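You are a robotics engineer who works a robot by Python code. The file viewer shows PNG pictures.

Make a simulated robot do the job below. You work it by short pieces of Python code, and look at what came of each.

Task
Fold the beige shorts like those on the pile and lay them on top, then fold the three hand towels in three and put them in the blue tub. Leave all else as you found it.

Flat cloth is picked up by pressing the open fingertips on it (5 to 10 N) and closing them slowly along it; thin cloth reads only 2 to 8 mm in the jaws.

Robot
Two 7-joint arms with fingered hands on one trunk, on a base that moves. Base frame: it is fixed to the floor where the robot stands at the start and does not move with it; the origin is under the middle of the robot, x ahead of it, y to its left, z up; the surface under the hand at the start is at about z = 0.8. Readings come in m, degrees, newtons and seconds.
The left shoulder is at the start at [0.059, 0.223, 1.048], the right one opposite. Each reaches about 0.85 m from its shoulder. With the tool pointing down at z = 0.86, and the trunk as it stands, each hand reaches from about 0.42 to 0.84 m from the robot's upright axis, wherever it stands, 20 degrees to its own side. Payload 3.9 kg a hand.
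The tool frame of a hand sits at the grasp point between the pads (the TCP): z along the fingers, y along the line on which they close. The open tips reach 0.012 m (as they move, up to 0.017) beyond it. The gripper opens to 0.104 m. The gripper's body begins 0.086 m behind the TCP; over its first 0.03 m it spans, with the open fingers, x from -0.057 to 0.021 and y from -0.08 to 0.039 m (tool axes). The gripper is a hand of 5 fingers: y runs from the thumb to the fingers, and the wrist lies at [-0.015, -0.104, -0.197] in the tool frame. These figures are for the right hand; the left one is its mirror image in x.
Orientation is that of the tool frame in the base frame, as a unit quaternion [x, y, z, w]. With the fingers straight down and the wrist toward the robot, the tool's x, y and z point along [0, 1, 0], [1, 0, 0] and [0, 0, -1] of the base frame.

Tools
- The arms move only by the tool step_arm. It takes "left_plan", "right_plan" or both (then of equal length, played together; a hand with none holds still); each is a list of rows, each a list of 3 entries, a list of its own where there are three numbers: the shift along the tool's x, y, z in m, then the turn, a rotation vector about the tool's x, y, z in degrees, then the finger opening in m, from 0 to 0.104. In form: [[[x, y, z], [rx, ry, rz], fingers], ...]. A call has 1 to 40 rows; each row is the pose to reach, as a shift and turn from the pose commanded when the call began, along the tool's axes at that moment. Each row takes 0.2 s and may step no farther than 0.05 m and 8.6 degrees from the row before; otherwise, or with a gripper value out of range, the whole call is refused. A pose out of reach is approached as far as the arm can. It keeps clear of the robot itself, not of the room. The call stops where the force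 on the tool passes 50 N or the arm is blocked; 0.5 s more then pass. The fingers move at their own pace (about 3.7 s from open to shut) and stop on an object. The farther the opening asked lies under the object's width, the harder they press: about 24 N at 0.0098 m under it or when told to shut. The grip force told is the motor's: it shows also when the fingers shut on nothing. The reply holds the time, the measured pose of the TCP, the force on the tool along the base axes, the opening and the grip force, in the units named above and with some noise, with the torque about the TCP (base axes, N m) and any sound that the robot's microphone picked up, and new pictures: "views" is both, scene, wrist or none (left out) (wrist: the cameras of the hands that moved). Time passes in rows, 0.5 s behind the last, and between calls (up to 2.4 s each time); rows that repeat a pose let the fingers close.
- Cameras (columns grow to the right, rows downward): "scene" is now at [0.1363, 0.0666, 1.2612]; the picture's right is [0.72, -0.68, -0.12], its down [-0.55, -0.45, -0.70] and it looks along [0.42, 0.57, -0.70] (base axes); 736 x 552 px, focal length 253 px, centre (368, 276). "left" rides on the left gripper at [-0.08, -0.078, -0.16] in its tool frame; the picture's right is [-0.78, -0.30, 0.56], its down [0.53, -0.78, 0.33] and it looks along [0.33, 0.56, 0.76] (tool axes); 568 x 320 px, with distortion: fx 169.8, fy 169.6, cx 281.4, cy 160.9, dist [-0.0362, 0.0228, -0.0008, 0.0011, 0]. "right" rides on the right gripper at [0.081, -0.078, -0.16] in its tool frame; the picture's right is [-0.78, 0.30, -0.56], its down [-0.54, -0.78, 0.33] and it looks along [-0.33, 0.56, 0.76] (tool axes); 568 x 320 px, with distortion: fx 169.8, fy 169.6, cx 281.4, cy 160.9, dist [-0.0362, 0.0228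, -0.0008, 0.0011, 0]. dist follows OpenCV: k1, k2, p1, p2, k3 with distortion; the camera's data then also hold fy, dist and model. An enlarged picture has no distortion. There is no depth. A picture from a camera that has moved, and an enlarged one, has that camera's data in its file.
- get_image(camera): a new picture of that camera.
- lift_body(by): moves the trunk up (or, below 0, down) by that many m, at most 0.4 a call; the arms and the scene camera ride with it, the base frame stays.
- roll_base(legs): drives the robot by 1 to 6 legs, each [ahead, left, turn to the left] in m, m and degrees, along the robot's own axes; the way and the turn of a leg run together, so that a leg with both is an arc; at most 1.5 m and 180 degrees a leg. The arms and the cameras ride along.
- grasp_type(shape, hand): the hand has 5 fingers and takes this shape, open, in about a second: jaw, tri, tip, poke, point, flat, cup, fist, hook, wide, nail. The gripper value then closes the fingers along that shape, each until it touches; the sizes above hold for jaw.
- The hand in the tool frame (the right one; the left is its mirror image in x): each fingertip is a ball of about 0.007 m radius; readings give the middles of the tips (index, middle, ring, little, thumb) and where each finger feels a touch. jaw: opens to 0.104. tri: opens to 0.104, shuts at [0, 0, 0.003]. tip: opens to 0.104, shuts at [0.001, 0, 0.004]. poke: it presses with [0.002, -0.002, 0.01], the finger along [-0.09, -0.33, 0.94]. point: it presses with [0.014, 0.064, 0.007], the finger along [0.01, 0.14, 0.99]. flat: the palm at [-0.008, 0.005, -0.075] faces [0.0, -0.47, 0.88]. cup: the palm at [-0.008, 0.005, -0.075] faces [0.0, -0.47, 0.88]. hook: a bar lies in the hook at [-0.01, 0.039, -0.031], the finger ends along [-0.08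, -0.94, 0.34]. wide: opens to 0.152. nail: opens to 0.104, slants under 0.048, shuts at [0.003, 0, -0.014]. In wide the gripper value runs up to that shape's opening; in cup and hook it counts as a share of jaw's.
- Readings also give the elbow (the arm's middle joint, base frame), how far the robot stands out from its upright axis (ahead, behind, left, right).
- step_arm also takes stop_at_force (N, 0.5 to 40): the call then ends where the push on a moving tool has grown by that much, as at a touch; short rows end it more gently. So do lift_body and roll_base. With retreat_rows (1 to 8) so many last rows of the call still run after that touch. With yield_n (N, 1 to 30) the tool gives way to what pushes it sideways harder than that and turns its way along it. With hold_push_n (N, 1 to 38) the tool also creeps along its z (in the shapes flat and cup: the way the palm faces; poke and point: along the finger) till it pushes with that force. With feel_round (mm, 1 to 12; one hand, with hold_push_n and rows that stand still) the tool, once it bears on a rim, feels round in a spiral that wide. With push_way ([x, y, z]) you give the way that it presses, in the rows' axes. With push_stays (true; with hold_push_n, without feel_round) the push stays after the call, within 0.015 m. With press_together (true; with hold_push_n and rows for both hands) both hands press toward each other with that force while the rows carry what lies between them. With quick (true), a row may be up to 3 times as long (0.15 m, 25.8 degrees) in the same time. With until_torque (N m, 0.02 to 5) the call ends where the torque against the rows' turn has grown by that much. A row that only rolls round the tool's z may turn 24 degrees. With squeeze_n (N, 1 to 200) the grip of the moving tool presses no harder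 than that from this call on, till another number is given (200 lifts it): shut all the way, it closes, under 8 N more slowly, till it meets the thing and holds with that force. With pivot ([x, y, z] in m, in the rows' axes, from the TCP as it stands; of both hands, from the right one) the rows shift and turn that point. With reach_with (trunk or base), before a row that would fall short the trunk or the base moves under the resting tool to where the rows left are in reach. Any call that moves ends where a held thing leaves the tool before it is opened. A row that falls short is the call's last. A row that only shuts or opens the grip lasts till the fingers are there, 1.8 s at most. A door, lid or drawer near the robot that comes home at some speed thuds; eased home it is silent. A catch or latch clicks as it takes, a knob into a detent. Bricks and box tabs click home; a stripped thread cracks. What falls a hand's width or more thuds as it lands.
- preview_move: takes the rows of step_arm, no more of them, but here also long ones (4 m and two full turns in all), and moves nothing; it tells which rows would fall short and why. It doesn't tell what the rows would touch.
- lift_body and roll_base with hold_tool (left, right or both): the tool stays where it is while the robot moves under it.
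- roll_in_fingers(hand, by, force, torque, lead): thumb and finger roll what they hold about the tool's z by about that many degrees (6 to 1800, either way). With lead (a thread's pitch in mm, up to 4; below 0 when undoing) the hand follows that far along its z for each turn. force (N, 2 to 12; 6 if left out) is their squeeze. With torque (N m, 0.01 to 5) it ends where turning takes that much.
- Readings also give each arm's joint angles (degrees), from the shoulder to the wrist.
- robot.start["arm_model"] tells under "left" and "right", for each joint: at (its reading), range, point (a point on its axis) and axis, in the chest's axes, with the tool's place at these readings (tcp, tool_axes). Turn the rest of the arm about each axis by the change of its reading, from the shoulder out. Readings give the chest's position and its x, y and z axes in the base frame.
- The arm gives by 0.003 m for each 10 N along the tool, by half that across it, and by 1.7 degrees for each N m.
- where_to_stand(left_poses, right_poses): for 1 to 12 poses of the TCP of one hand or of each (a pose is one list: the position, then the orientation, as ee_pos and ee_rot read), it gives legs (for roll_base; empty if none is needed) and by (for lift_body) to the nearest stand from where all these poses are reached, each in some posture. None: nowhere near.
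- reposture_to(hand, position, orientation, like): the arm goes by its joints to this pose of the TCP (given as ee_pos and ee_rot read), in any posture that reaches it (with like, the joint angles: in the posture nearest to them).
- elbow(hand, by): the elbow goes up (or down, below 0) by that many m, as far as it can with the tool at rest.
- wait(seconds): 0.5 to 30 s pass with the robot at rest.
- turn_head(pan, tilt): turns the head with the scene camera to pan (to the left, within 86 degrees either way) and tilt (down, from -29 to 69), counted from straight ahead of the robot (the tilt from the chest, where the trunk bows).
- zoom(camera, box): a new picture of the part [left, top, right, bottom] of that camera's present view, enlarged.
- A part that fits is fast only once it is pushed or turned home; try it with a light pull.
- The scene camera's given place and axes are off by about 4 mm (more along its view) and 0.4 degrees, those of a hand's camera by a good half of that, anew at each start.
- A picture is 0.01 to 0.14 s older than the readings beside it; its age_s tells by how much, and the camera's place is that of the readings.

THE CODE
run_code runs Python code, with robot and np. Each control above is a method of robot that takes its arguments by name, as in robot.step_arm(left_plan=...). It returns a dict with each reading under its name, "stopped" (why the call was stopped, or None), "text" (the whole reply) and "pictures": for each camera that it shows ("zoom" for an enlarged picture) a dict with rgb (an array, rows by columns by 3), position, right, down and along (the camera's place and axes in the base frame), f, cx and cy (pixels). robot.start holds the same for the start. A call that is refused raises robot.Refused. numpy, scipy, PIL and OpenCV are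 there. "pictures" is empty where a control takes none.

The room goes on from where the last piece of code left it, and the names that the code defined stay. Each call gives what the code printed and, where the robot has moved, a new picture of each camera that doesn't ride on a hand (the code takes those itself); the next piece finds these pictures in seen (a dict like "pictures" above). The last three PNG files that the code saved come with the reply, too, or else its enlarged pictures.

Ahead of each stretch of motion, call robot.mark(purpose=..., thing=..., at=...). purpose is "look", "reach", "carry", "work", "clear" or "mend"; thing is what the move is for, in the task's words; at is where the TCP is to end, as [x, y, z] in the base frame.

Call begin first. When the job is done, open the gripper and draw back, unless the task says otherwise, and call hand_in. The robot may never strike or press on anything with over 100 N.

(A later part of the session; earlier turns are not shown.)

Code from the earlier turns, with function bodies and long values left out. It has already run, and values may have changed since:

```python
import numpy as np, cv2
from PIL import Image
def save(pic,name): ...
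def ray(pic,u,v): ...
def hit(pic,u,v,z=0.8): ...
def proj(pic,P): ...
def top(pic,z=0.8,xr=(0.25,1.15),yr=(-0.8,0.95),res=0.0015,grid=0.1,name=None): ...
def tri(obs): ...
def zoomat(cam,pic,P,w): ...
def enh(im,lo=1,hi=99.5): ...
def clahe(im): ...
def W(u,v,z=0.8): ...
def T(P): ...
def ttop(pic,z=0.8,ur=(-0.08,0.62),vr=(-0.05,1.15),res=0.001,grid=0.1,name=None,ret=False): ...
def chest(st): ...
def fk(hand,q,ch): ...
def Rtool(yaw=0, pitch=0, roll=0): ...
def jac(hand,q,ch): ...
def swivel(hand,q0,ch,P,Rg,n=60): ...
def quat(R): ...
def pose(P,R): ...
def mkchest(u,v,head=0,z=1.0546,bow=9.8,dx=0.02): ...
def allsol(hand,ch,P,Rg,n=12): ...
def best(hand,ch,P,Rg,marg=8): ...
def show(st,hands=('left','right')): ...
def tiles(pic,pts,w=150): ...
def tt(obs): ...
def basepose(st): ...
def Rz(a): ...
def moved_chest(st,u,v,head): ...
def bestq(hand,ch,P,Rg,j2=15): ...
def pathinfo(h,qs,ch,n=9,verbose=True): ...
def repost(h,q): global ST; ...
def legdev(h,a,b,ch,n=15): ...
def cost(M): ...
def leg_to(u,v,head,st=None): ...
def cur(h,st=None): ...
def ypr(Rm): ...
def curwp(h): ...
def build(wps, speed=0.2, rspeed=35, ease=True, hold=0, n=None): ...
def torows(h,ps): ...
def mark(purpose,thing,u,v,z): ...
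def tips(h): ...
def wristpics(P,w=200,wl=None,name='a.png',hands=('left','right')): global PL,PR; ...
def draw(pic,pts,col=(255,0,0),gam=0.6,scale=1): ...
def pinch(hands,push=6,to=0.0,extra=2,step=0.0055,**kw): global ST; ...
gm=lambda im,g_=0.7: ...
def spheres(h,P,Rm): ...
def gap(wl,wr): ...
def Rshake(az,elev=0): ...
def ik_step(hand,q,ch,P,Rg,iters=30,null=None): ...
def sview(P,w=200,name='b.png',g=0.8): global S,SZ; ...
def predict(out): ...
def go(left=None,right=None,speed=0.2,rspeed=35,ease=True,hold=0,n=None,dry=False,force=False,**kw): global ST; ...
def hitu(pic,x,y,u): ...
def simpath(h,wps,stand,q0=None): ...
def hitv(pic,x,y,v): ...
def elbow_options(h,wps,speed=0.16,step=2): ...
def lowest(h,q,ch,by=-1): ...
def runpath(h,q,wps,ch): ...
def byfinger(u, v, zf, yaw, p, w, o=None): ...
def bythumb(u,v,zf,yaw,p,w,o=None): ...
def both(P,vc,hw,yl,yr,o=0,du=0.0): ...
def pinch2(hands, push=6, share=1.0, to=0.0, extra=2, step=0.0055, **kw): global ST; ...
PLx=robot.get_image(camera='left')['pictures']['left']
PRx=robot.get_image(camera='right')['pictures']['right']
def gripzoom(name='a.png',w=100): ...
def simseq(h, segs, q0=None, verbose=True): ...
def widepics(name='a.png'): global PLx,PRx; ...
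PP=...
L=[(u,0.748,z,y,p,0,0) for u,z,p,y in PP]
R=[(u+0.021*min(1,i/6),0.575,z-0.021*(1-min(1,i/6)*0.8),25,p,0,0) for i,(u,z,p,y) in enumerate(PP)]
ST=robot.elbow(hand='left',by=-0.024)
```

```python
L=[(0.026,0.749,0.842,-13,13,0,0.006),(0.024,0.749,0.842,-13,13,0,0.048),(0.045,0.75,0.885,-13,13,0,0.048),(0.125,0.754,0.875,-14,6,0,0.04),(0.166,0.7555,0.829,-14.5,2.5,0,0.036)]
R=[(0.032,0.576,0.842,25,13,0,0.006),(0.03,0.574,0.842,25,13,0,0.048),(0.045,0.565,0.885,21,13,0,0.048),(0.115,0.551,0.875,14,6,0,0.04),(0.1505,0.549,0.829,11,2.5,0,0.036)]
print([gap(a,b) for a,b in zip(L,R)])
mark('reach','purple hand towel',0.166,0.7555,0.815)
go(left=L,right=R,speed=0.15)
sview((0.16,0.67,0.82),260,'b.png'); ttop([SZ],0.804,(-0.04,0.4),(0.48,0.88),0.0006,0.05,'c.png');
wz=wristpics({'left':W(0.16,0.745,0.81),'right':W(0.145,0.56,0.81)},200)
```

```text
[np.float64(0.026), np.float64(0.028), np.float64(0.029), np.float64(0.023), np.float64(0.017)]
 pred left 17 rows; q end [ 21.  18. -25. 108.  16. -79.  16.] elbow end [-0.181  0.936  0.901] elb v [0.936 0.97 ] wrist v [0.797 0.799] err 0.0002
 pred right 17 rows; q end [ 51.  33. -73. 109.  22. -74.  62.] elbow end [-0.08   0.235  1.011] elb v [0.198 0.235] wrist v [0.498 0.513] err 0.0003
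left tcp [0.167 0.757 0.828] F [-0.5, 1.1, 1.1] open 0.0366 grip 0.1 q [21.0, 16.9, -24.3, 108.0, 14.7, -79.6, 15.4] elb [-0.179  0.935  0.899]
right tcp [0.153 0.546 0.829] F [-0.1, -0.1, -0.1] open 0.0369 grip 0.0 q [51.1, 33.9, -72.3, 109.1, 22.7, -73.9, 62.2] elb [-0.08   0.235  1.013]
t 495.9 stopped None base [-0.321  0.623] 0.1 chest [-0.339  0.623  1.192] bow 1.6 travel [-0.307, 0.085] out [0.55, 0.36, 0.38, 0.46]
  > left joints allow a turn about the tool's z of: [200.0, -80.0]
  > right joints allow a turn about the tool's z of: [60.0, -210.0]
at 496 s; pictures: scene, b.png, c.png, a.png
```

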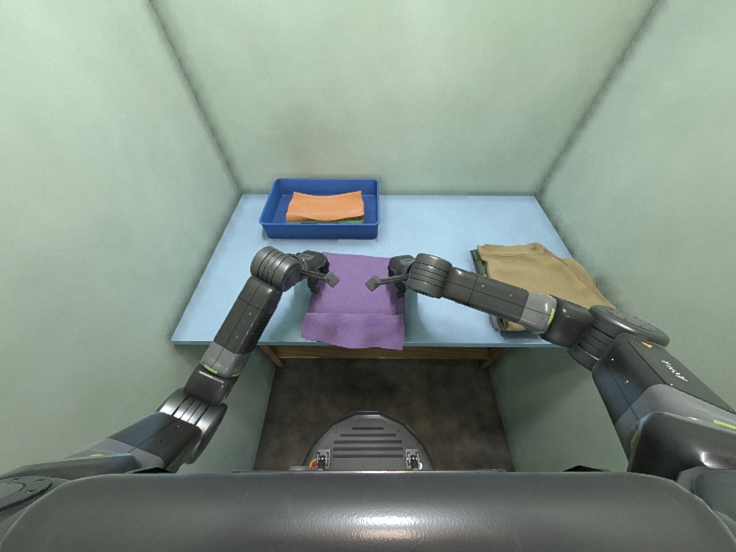

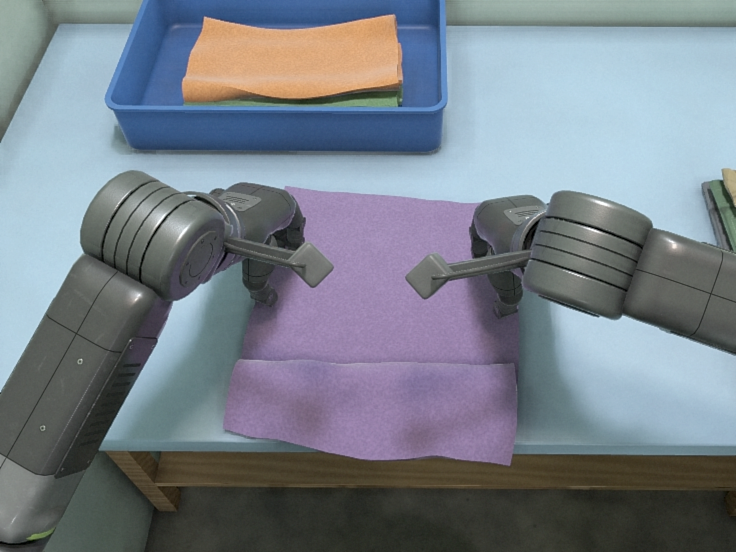

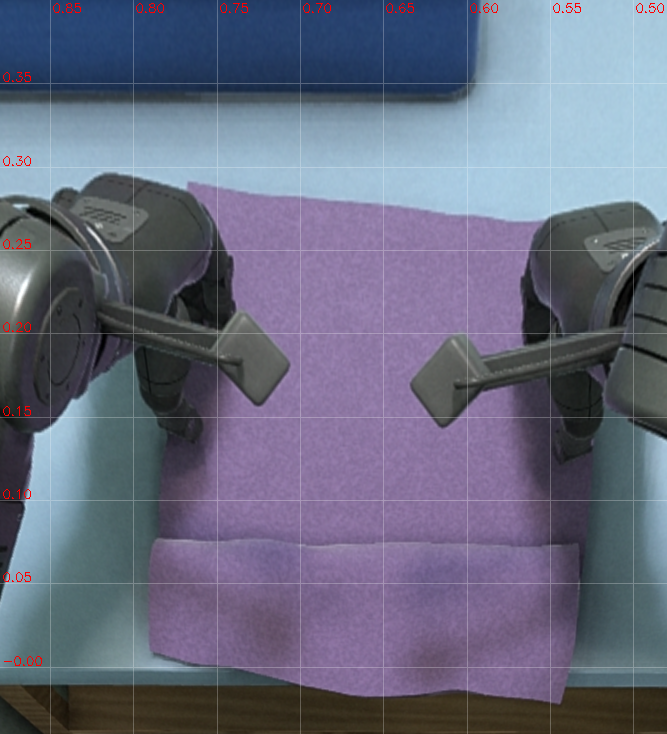

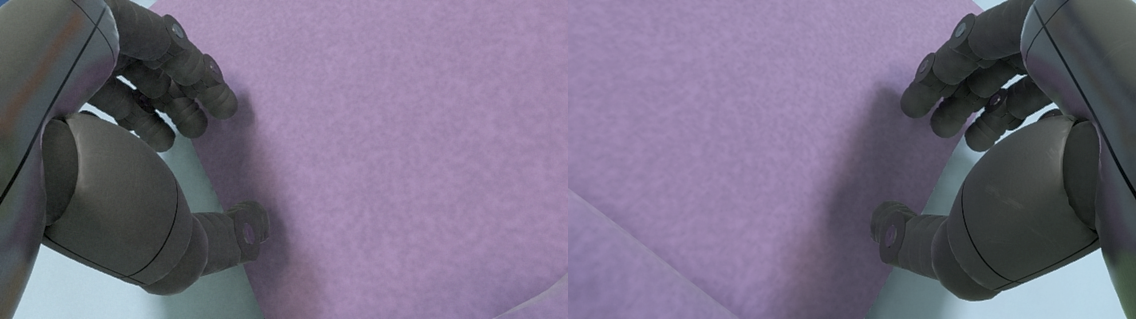

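```python
go(left=[(0.164,0.754,0.807,-14.5,2.5,0,0.036)],right=[(0.1485,0.549,0.807,11,2.5,0,0.036)],speed=0.03,ease=False,stop_at_force=4)
print(tips('left'),tips('right'))
mark('work','purple hand towel',0.164,0.754,0.814)
pinch2(('left','right'),push=7,share=0.0)
print(tips('left'),tips('right'))
gripzoom(w=150); sview((0.16,0.67,0.82),260,'b.png'); ttop([SZ],0.808,(-0.04,0.4),(0.48,0.88),0.0006,0.05,'c.png');
```

```text
pred left 4 rows; q end [ 19.  17. -25. 106.  14. -75.  15.] elbow end [-0.191  0.933  0.896] elb v [0.933 0.934] wrist v [0.797 0.798] err 0.0001
 pred right 4 rows; q end [ 49.  33. -74. 107.  20. -72.  63.] elbow end [-0.084  0.237  1.002] elb v [0.235 0.237] wrist v [0.511 0.513] err 0.0001
left tcp [0.165 0.755 0.816] F [-0.6, 1.0, 2.9] open 0.0369 grip 0.1 q [19.9, 16.9, -24.8, 106.9, 14.4, -77.6, 15.0] elb [-0.186  0.934  0.897]
right tcp [0.15  0.549 0.815] F [0.4, -0.2, 1.4] open 0.0354 grip 0.1 q [49.7, 33.4, -72.7, 108.1, 21.1, -72.6, 62.3] elb [-0.083  0.237  1.006]
t 497.4 stopped stopped in row 4 (left hand): the force on the tool changed by as much as was asked; the commanded pose now lies on the row's line, as far along as the tool got base [-0.321  0.623] 0.1 chest [-0.339  0.623  1.192] bow 1.6 travel [-0.306, 0.085] out [0.55, 0.36, 0.38, 0.46]
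  > left joints allow a turn about the tool's z of: [200.0, -70.0]
  > right joints allow a turn about the tool's z of: [60.0, -210.0]
  > stopped in row 4 (left hand): the force on the tool changed by as much as was asked; the commanded pose now lies on the row's line, as far along as the tool got
[[0.188 0.742 0.813]
 [0.192 0.759 0.813]
 [0.197 0.774 0.816]
 [0.203 0.789 0.829]
 [0.141 0.761 0.812]] [[0.173 0.56  0.813]
 [0.176 0.543 0.812]
 [0.181 0.526 0.816]
 [0.184 0.51  0.828]
 [0.125 0.544 0.811]]
left tcp [0.165 0.754 0.814] F [1.1, -0.2, 6.6] open 0.0108 grip 23.6 q [19.3, 17.0, -24.8, 106.9, 14.2, -76.3, 15.0] elb [-0.189  0.935  0.896]
right tcp [0.151 0.549 0.812] F [0.9, 0.4, 7.1] open 0.0081 grip 24.2 q [49.1, 33.4, -72.7, 107.7, 20.2, -71.7, 62.4] elb [-0.085  0.237  1.004]
t 501.3 stopped None base [-0.321  0.623] 0.1 chest [-0.34   0.623  1.192] bow 1.6 travel [-0.306, 0.085] out [0.54, 0.36, 0.38, 0.46]
  > left joints allow a turn about the tool's z of: [200.0, -70.0]
  > right joints allow a turn about the tool's z of: [120.0, -210.0]
[[0.175 0.744 0.811]
 [0.181 0.762 0.811]
 [0.18  0.779 0.814]
 [0.185 0.792 0.826]
 [0.162 0.753 0.813]] [[0.162 0.558 0.809]
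 [0.165 0.54  0.81 ]
 [0.164 0.523 0.812]
 [0.167 0.508 0.824]
 [0.145 0.55  0.811]]
at 501 s; pictures: scene, a.png, b.png, c.png
```

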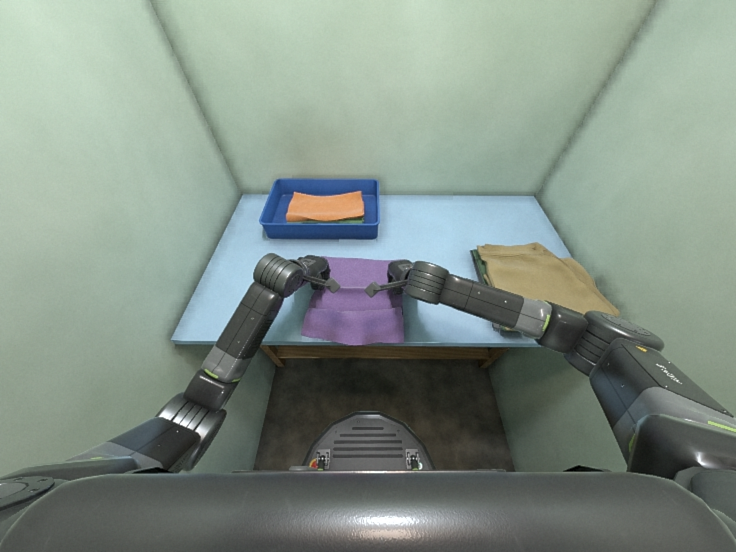

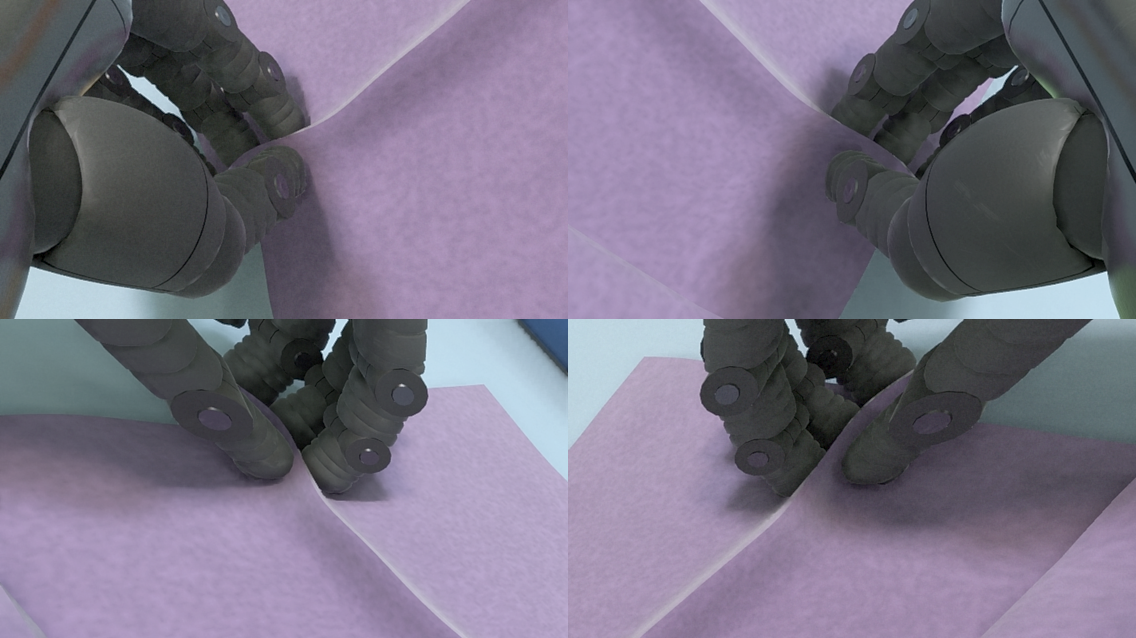

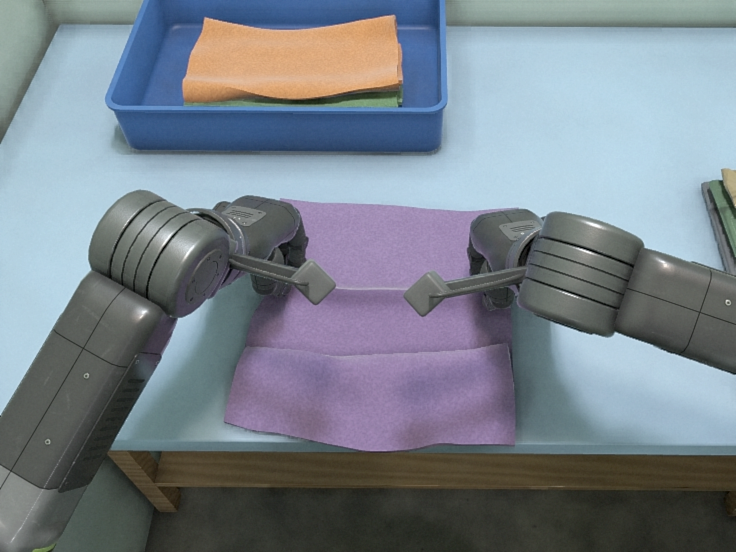

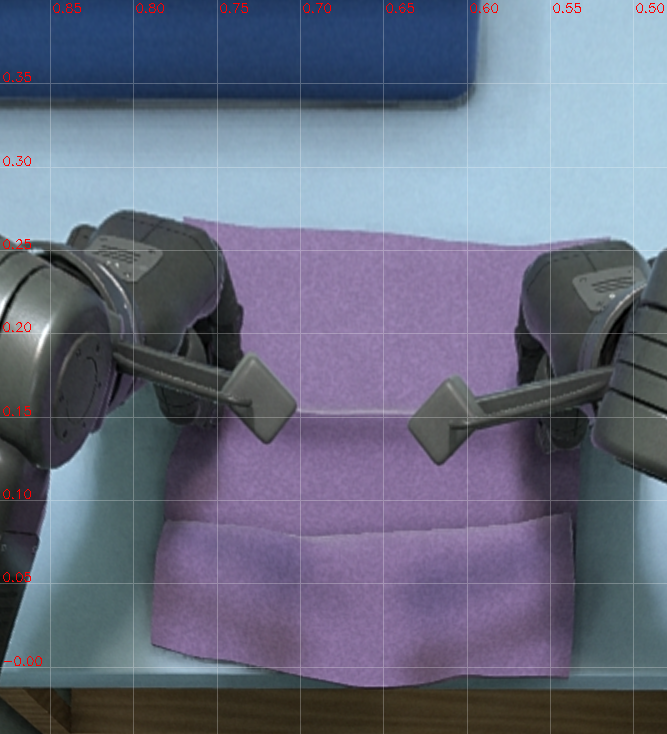

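```python
L=[(0.163,0.755,0.86,-14,6,0,0),(0.16,0.77,0.99,-12,20,0,0),(0.22,0.825,1.11,-10,28,0,0),(0.31,0.876,1.17,-10,33,0,0)]
R=[(0.151,0.5485,0.86,12,6,0,0),(0.155,0.563,0.99,14,20,0,0),(0.22,0.618,1.11,16,28,0,0),(0.31,0.669,1.172,16,33,0,0)]
mark('carry','purple hand towel',*L[-1][:3])
go(left=L,right=R,speed=0.15)
sview((0.3,0.77,1.02),260,'b.png'); widepics()
```

```text
pred left 17 rows; q end [ 55.  22.  -7.  99.  29. -79.   5.] elbow end [-0.046  0.968  1.029] elb v [0.935 0.969] wrist v [0.798 0.925] err 0.0002
 pred right 17 rows; q end [ 82.  12. -61.  88.  24. -71.  51.] elbow end [0.022 0.349 1.148] elb v [0.22  0.349] wrist v [0.505 0.601] err 0.0002
left tcp [0.313 0.876 1.165] F [-0.7, 0.9, 0.3] open 0.0063 grip 24.1 q [55.4, 22.2, -7.3, 99.6, 28.6, -79.0, 5.3] elb [-0.045  0.969  1.027]
right tcp [0.311 0.672 1.165] F [-0.1, -0.3, -0.5] open 0.0042 grip 23.9 q [81.8, 12.0, -60.6, 88.7, 23.8, -71.7, 50.7] elb [0.022 0.351 1.145]
t 505.9 stopped None base [-0.321  0.623] 0.1 chest [-0.338  0.625  1.191] bow 1.7 travel [-0.306, 0.085] out [0.66, 0.36, 0.41, 0.34]
  > left joints allow a turn about the tool's z of: [160.0, -190.0]
  > right joints allow a turn about the tool's z of: [100.0, -110.0]
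at 507 s; pictures: scene, b.png, a.png
```

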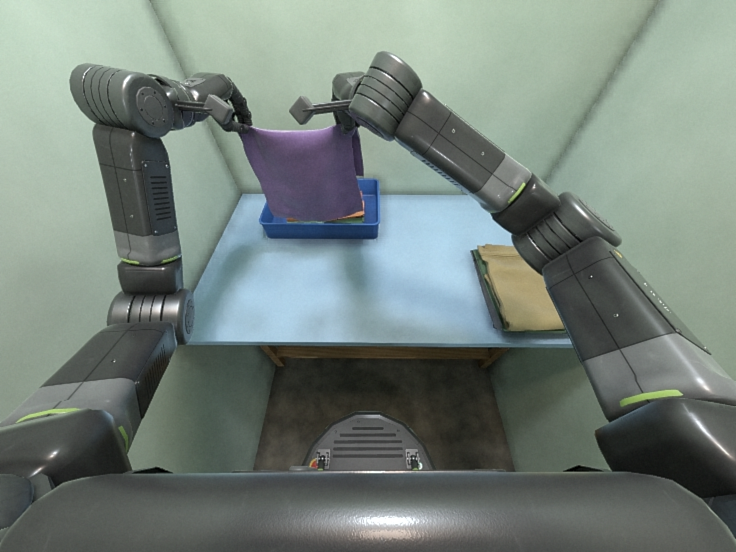

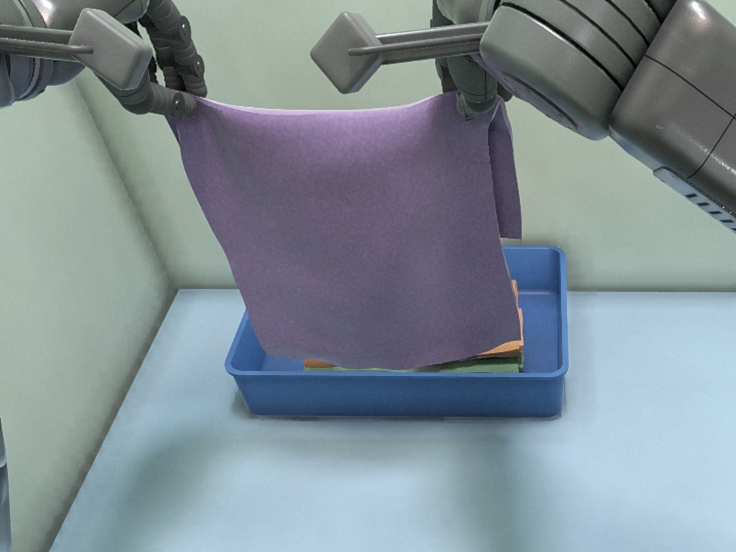

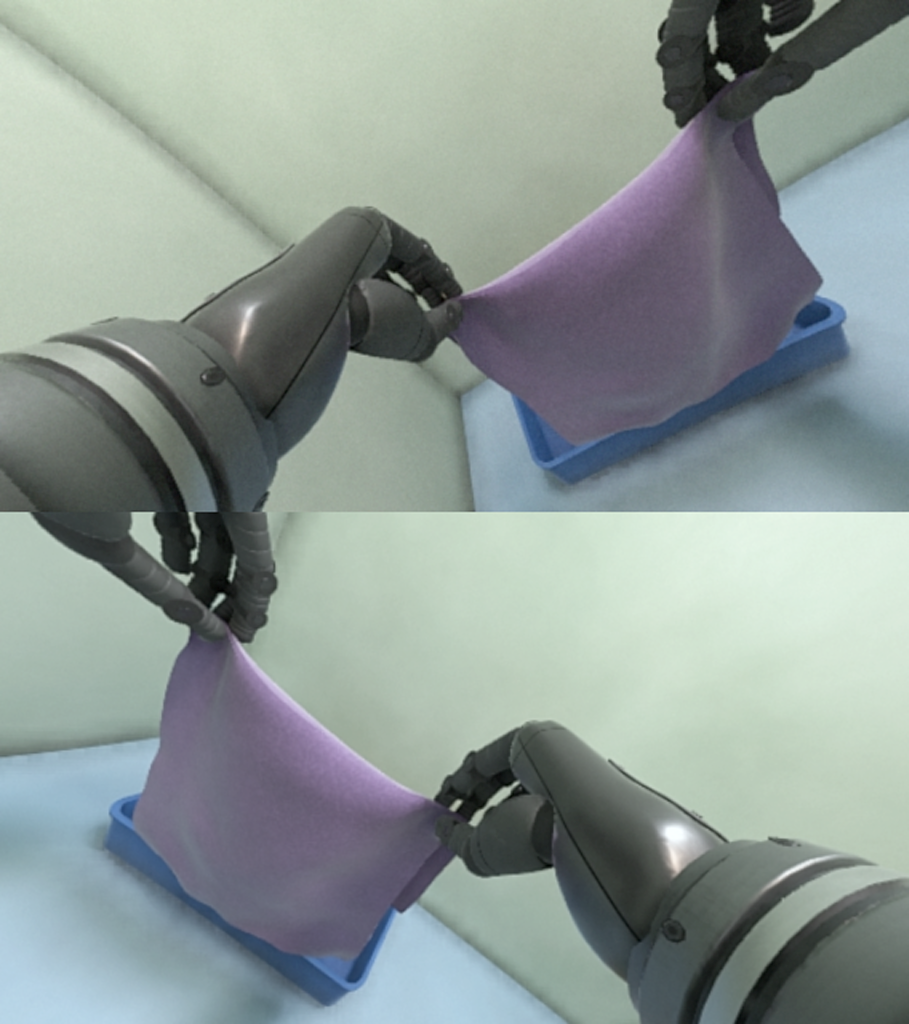

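```python
print('longL',tt([(SZ,268,356),(PLx,576/1.6,446/1.6),(PRx,133/1.6,(820-512)/1.6)]))
print('longR',tt([(SZ,520,340),(PLx,823/1.6,283/1.6),(PRx,353/1.6,(957-512)/1.6)]))
print('shortR',tt([(SZ,521,239),(PRx,403/1.6,(912-512)/1.6)]))
print('ridgeR',tt([(SZ,500,97),(PLx,756/1.6,71/1.6)]))
print('long edge at short tip',[hitu(SZ,500,239,u) for u in (0.32,0.33)],'mid',[hitu(SZ,390,371,u) for u in (0.32,0.33)])
```

```text
longL (array([0.344, 0.906, 0.898]), [4.7, 2.4, 4.0])
longR (array([0.335, 0.632, 0.94 ]), [17.0, 8.7, 3.1])
shortR (array([0.339, 0.635, 1.035]), [6.4, 3.6])
ridgeR (array([0.319, 0.651, 1.163]), [9.8, 6.6])
long edge at short tip [array([0.32 , 0.656, 1.043]), array([0.33 , 0.657, 1.036])] mid [array([0.32 , 0.774, 0.895]), array([0.33 , 0.776, 0.886])]
at 507 s; pictures: none, as the robot has not moved
```

```python
Pc=W(0.33,0.66,0.93)
S=robot.get_image(camera='scene')['pictures']['scene']; PLx=robot.get_image(camera='left')['pictures']['left']; PRx=robot.get_image(camera='right')['pictures']['right']
a=zoomat('scene',S,Pc,70); b=zoomat('left',PLx,Pc,110); c=zoomat('right',PRx,Pc,110)
Image.fromarray(gm(a['rgb'],0.6)).save('b.png'); Image.fromarray(gm(np.hstack([b['rgb'],c['rgb']]),0.6)).save('a.png')
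```

```text
at 508 s; pictures: b.png, a.png
```

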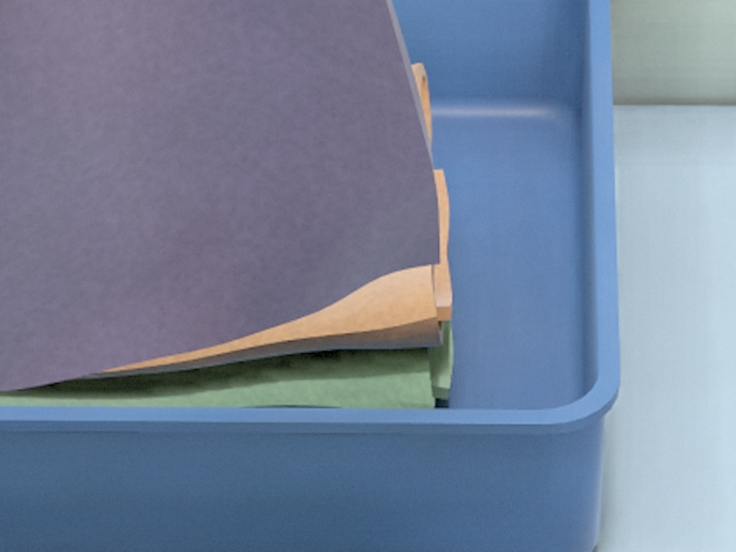

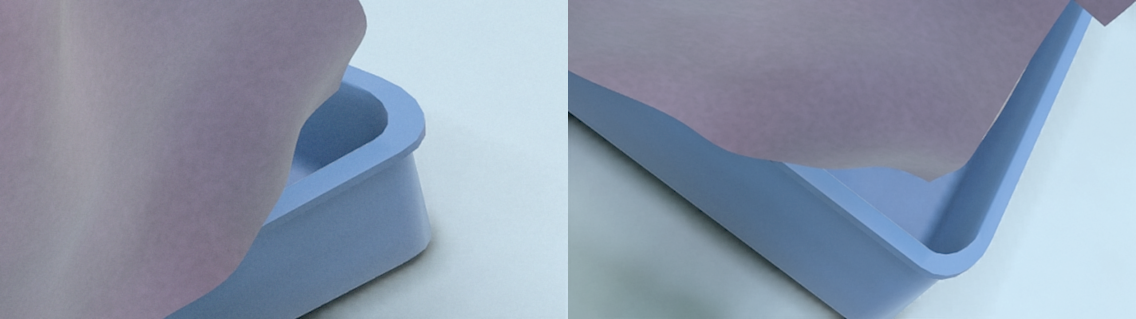

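```python
print(tt([(a,439,264),(c,362,182)]), tt([(a,439,264),(c,362,182),(b,340,90)]))
mark('carry','purple hand towel',0.545,0.88,1.15)
ST=robot.roll_base(legs=[leg_to(-0.20,0.63,0.0)]); show(ST)
L=[(0.50,0.880,1.165,-10,33,0,0),(0.545,0.880,1.15,-10,33,0,0)]; R=[(0.50,0.669,1.165,16,33,0,0),(0.545,0.668,1.15,16,33,0,0)]
go(left=L,right=R,speed=0.10)
sview((0.52,0.78,0.92),220,'b.png'); widepics()
```

```text
(array([0.335, 0.637, 0.933]), [17.3, 13.7]) (array([0.338, 0.637, 0.931]), [18.9, 12.4, 8.6])
left tcp [0.434 0.881 1.165] F [-0.3, 1.1, 0.2] open 0.0063 grip 23.9 q [55.4, 22.1, -7.4, 99.8, 28.5, -79.2, 5.4] elb [0.078 0.976 1.027]
right tcp [0.431 0.678 1.166] F [0.2, -0.6, -0.2] open 0.0042 grip 23.7 q [81.8, 12.0, -60.6, 88.9, 23.8, -71.8, 50.8] elb [0.142 0.358 1.145]
t 510.0 stopped None base [-0.198  0.633] 0.3 chest [-0.217  0.632  1.191] bow 1.7 travel [-0.306, 0.086] out [0.66, 0.36, 0.41, 0.34]
 pred left 8 rows; q end [ 66.  16. -11.  69.  28. -61.  -4.] elbow end [0.115 0.942 1.074] elb v [0.942 0.973] wrist v [0.929 0.929] err 0.0002
 pred right 8 rows; q end [ 85.   4. -61.  56.  28. -50.  39.] elbow end [0.15  0.404 1.164] elb v [0.359 0.404] wrist v [0.6   0.609] err 0.0002
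left tcp [0.546 0.879 1.149] F [0.1, -0.5, 0.4] open 0.0063 grip 23.9 q [66.5, 16.4, -11.5, 69.2, 27.7, -61.5, -3.5] elb [0.114 0.943 1.074]
right tcp [0.546 0.668 1.15 ] F [-0.5, 1.3, -0.4] open 0.0042 grip 24.4 q [84.7, 3.8, -58.9, 56.4, 27.9, -50.4, 37.8] elb [0.149 0.404 1.161]
t 512.4 stopped None base [-0.198  0.633] 0.3 chest [-0.215  0.632  1.191] bow 1.8 travel [-0.306, 0.086] out [0.78, 0.36, 0.38, 0.31]
  > left joints allow a turn about the tool's z of: [60.0, -100.0]
  > right joints allow a turn about the tool's z of: [60.0, -50.0]
at 514 s; pictures: scene, b.png, a.png
```

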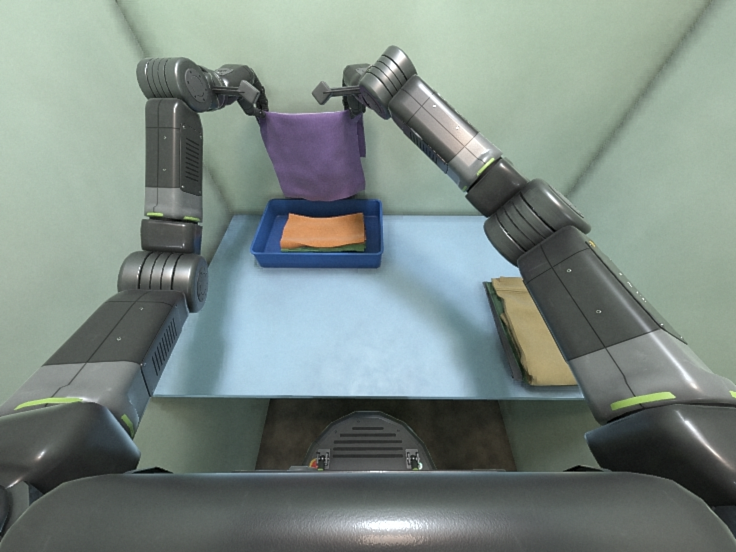

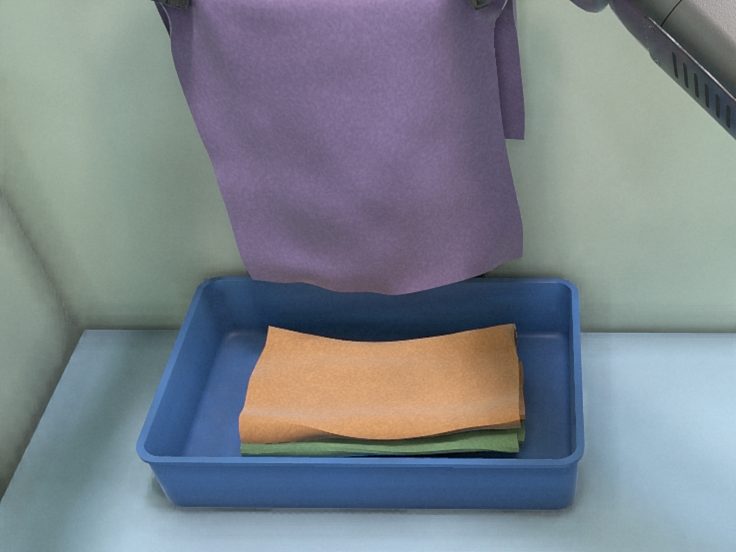

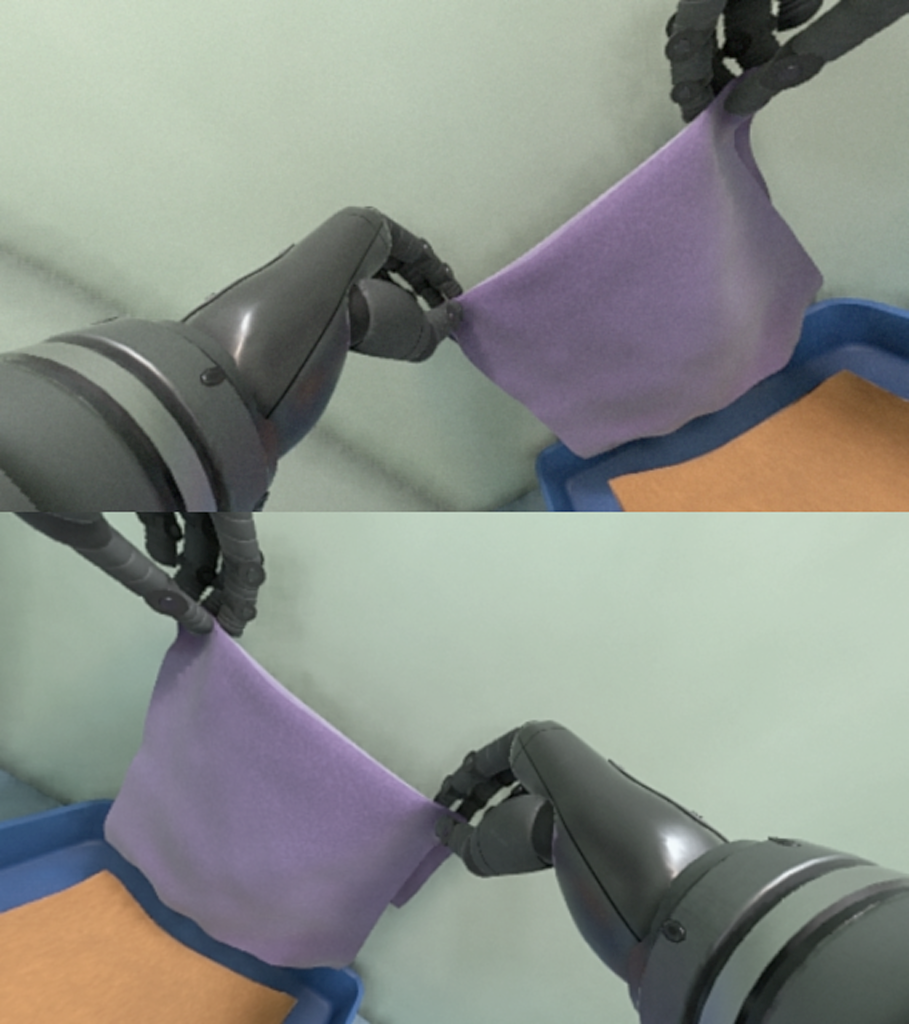

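```python
PP=[(0.537,1.12,32),(0.52,1.10,30),(0.476,1.055,26),(0.436,1.012,22),(0.413,0.986,19)]
L=[(u,0.880,z+0.002,-10,p,0,0) for u,z,p in PP]; R=[(u,0.669,z-0.002,16,p,0,0) for u,z,p in PP]
mark('work','purple hand towel',*L[-1][:3])
go(left=L,right=R,speed=0.09)
sview((0.45,0.78,0.89),200,'b.png')
z1=zoomat('scene',S,W(0.47,0.64,0.87),50); Image.fromarray(gm(z1['rgb'],0.7)).save('c.png'); widepics()
```

```text
pred left 14 rows; q end [ 38.  23.  -9.  99.  27. -74.   5.] elbow end [0.019 0.978 0.959] elb v [0.943 0.978] wrist v [0.923 0.928] err 0.0003
 pred right 14 rows; q end [ 67.  13. -65.  87.  21. -69.  51.] elbow end [0.121 0.351 1.061] elb v [0.351 0.404] wrist v [0.6  0.61] err 0.0003
left tcp [0.412 0.88  0.988] F [0.5, -2.7, 0.7] open 0.0063 grip 24.0 q [38.2, 23.1, -9.4, 98.9, 27.9, -73.9, 4.4] elb [0.016 0.98  0.96 ]
right tcp [0.413 0.67  0.984] F [-0.7, 2.9, -0.2] open 0.0015 grip 24.1 q [67.0, 13.5, -65.5, 87.5, 21.7, -68.0, 52.1] elb [0.119 0.349 1.064]
t 517.1 stopped None base [-0.198  0.633] 0.3 chest [-0.217  0.632  1.191] bow 1.7 travel [-0.306, 0.086] out [0.65, 0.36, 0.42, 0.35]
  > left joints allow a turn about the tool's z of: [170.0, -190.0]
  > right joints allow a turn about the tool's z of: [100.0, -110.0]
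at 519 s; pictures: scene, b.png, c.png, a.png
```

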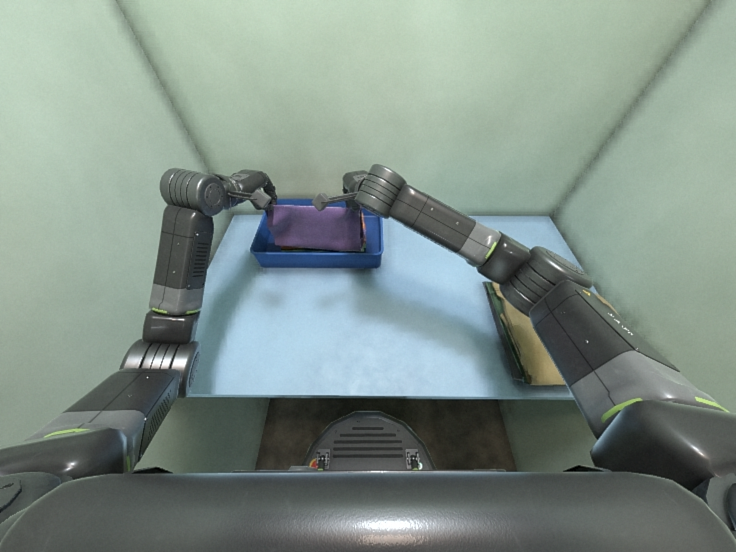

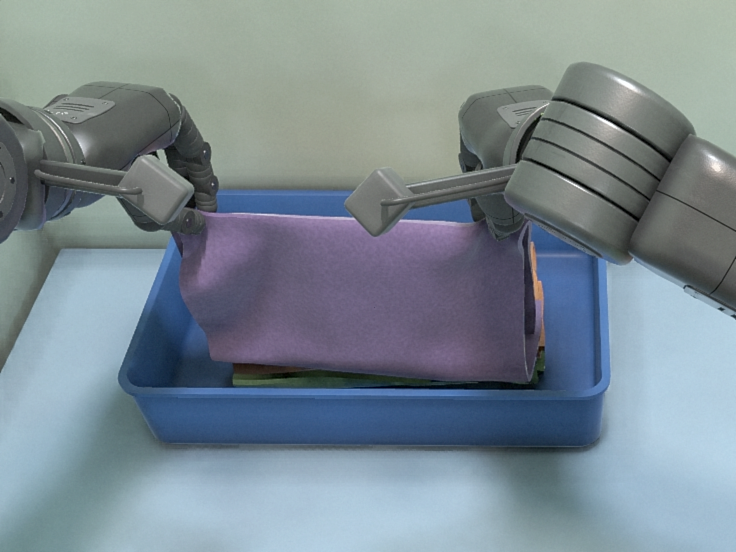

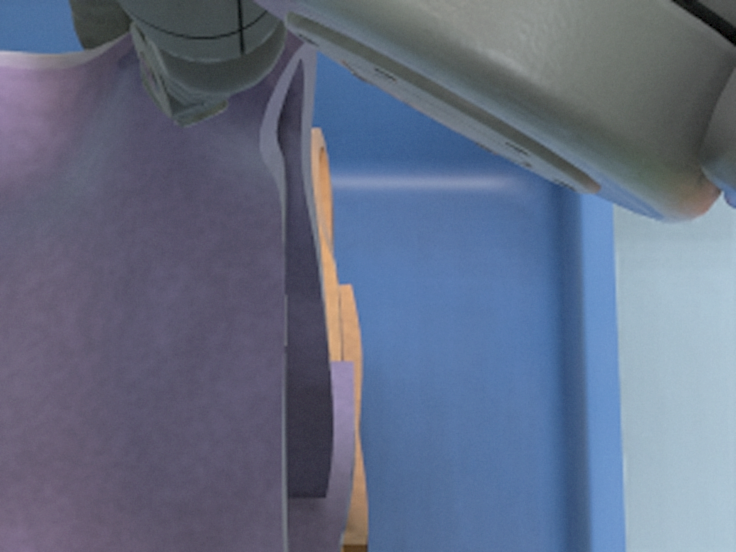

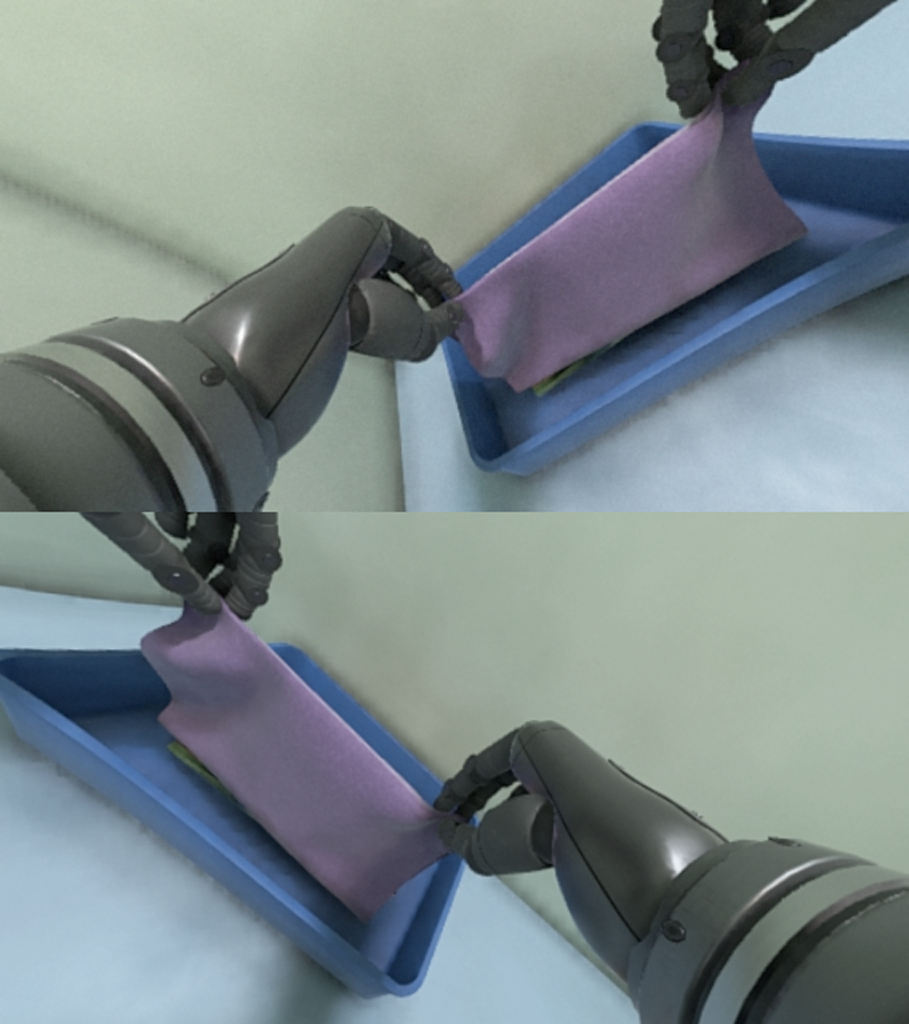

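```python
print('corner',[T(hit(z1,353,362,z)) for z in (0.838,0.846)])
print('bendL',tt([(SZ,211,360),(PLx,519/1.6,392/1.6),(PRx,159/1.6,(717-512)/1.6)]))
print('bendR',tt([(SZ,530,383),(PLx,807/1.6,233/1.6),(PRx,367/1.6,(921-512)/1.6)]))
print('bulgeL',tt([(SZ,181,290),(PLx,480/1.6,372/1.6),(PRx,141/1.6,(645-512)/1.6)]))
print('short tip',[hitu(z1,327,497,u) for u in (0.42,0.43)])
gripzoom('a.png',w=100)
z2=zoomat('scene',S,W(0.44,0.89,0.88),70); Image.fromarray(gm(z2['rgb'],0.7)).save('b.png')
```

```text
corner [array([0.479, 0.643, 0.838]), array([0.47 , 0.643, 0.846])]
bendL (array([0.416, 0.916, 0.833]), [3.7, 0.5, 1.9])
bendR (array([0.392, 0.648, 0.836]), [7.5, 1.8, 2.5])
bulgeL (array([0.399, 0.908, 0.924]), [4.5, 1.6, 2.1])
short tip [array([0.42 , 0.648, 0.856]), array([0.43 , 0.648, 0.846])]
at 519 s; pictures: a.png, b.png
```

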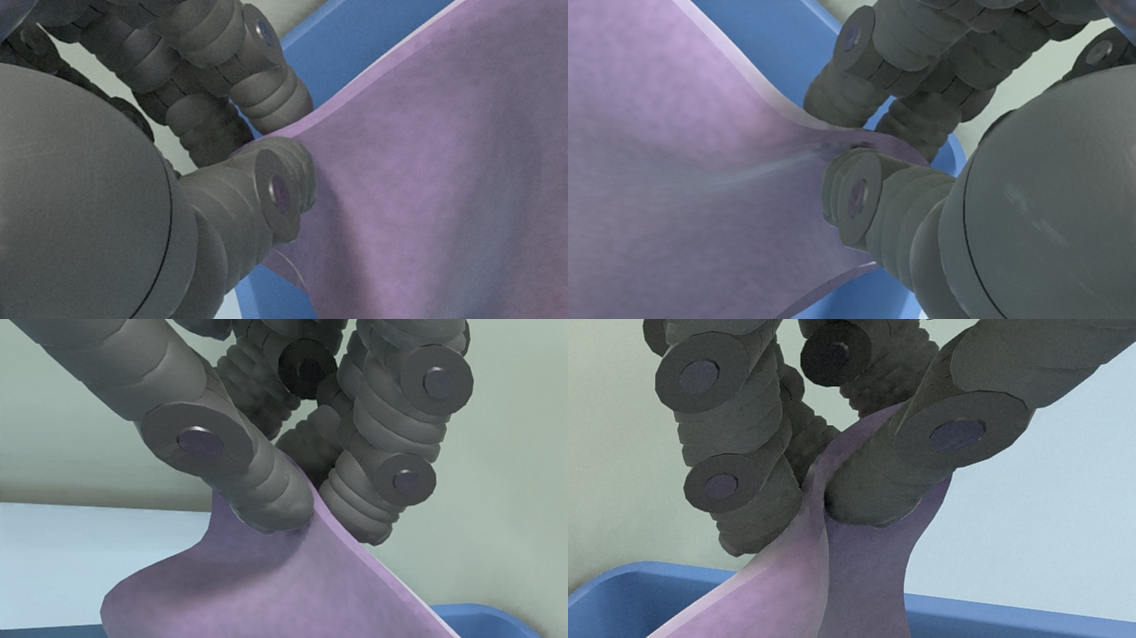

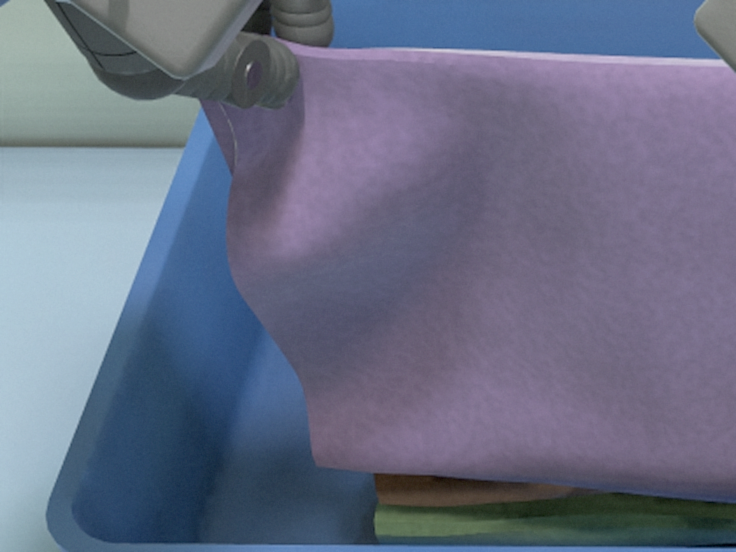

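```python
PP=[(0.445,1.04,24),(0.51,1.115,30),(0.552,1.135,33)]
L=[(u,0.8785,z+0.004,-10,p,0,0) for u,z,p in PP]; R=[(u,0.6705,z-0.004,16,p,0,0) for u,z,p in PP]
mark('mend','purple hand towel',*L[-1][:3])
go(left=L,right=R,speed=0.11)
sview((0.54,0.78,0.92),200,'b.png'); widepics()
```

```text
pred left 12 rows; q end [ 66.  16. -12.  67.  28. -59.  -5.] elbow end [0.115 0.941 1.073] elb v [0.941 0.979] wrist v [0.924 0.927] err 0.0001
 pred right 12 rows; q end [ 84.   2. -60.  53.  27. -47.  39.] elbow end [0.149 0.411 1.155] elb v [0.351 0.411] wrist v [0.602 0.61 ] err 0.0003
left tcp [0.553 0.878 1.137] F [0.2, -1.4, 0.6] open 0.0063 grip 24.0 q [66.3, 16.1, -12.2, 67.0, 28.0, -59.3, -4.2] elb [0.114 0.942 1.073]
right tcp [0.552 0.67  1.131] F [-0.8, 2.3, -0.3] open 0.0015 grip 24.2 q [83.8, 3.0, -60.4, 54.0, 27.0, -47.8, 39.0] elb [0.148 0.409 1.156]
t 521.6 stopped None base [-0.198  0.633] 0.3 chest [-0.215  0.632  1.191] bow 1.8 travel [-0.306, 0.086] out [0.78, 0.36, 0.38, 0.3]
  > left joints allow a turn about the tool's z of: [50.0, -100.0]
  > right joints allow a turn about the tool's z of: [60.0, -50.0]
at 523 s; pictures: scene, b.png, a.png
```

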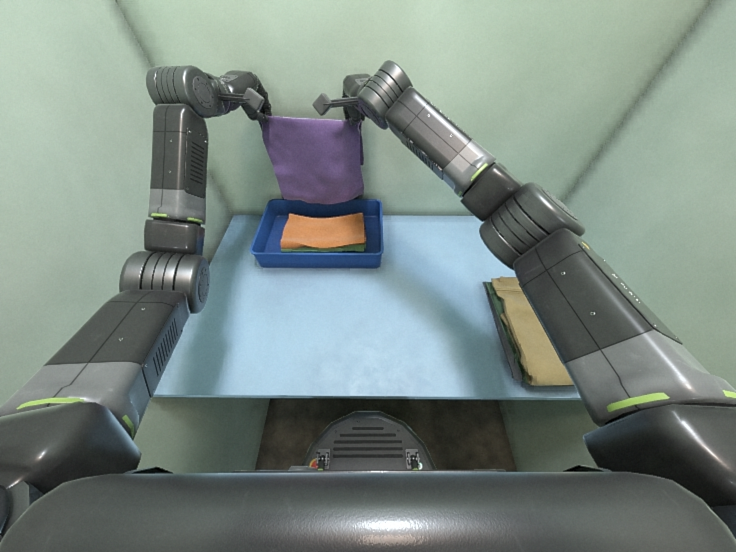

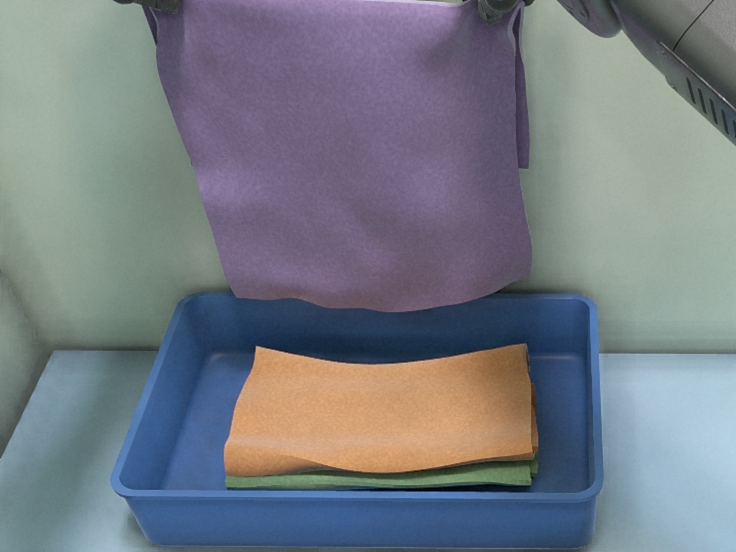

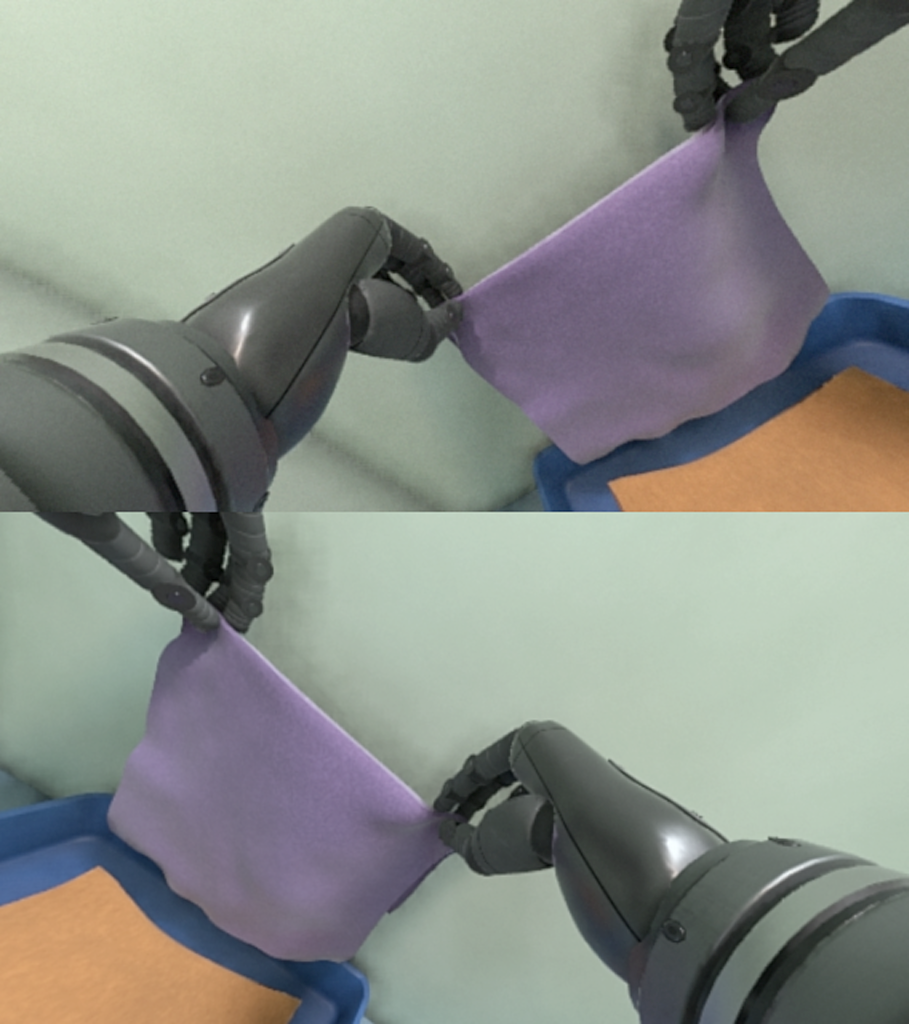

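```python
import inspect
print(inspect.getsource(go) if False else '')
show(ST,['left','right'])
sview((0.50,0.78,0.92),150,'b.png')
widepics()
```

```text
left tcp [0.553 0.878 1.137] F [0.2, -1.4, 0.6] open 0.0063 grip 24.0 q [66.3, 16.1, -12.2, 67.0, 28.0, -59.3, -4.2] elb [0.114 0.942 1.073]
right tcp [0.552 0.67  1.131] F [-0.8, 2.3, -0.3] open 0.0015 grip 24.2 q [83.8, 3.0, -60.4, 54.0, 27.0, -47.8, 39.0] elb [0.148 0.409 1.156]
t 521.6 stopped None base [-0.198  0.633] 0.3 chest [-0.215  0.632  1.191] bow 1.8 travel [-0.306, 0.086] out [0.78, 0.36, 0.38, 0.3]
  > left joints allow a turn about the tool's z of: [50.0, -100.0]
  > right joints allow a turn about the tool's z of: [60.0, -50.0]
at 523 s; pictures: b.png, a.png
```

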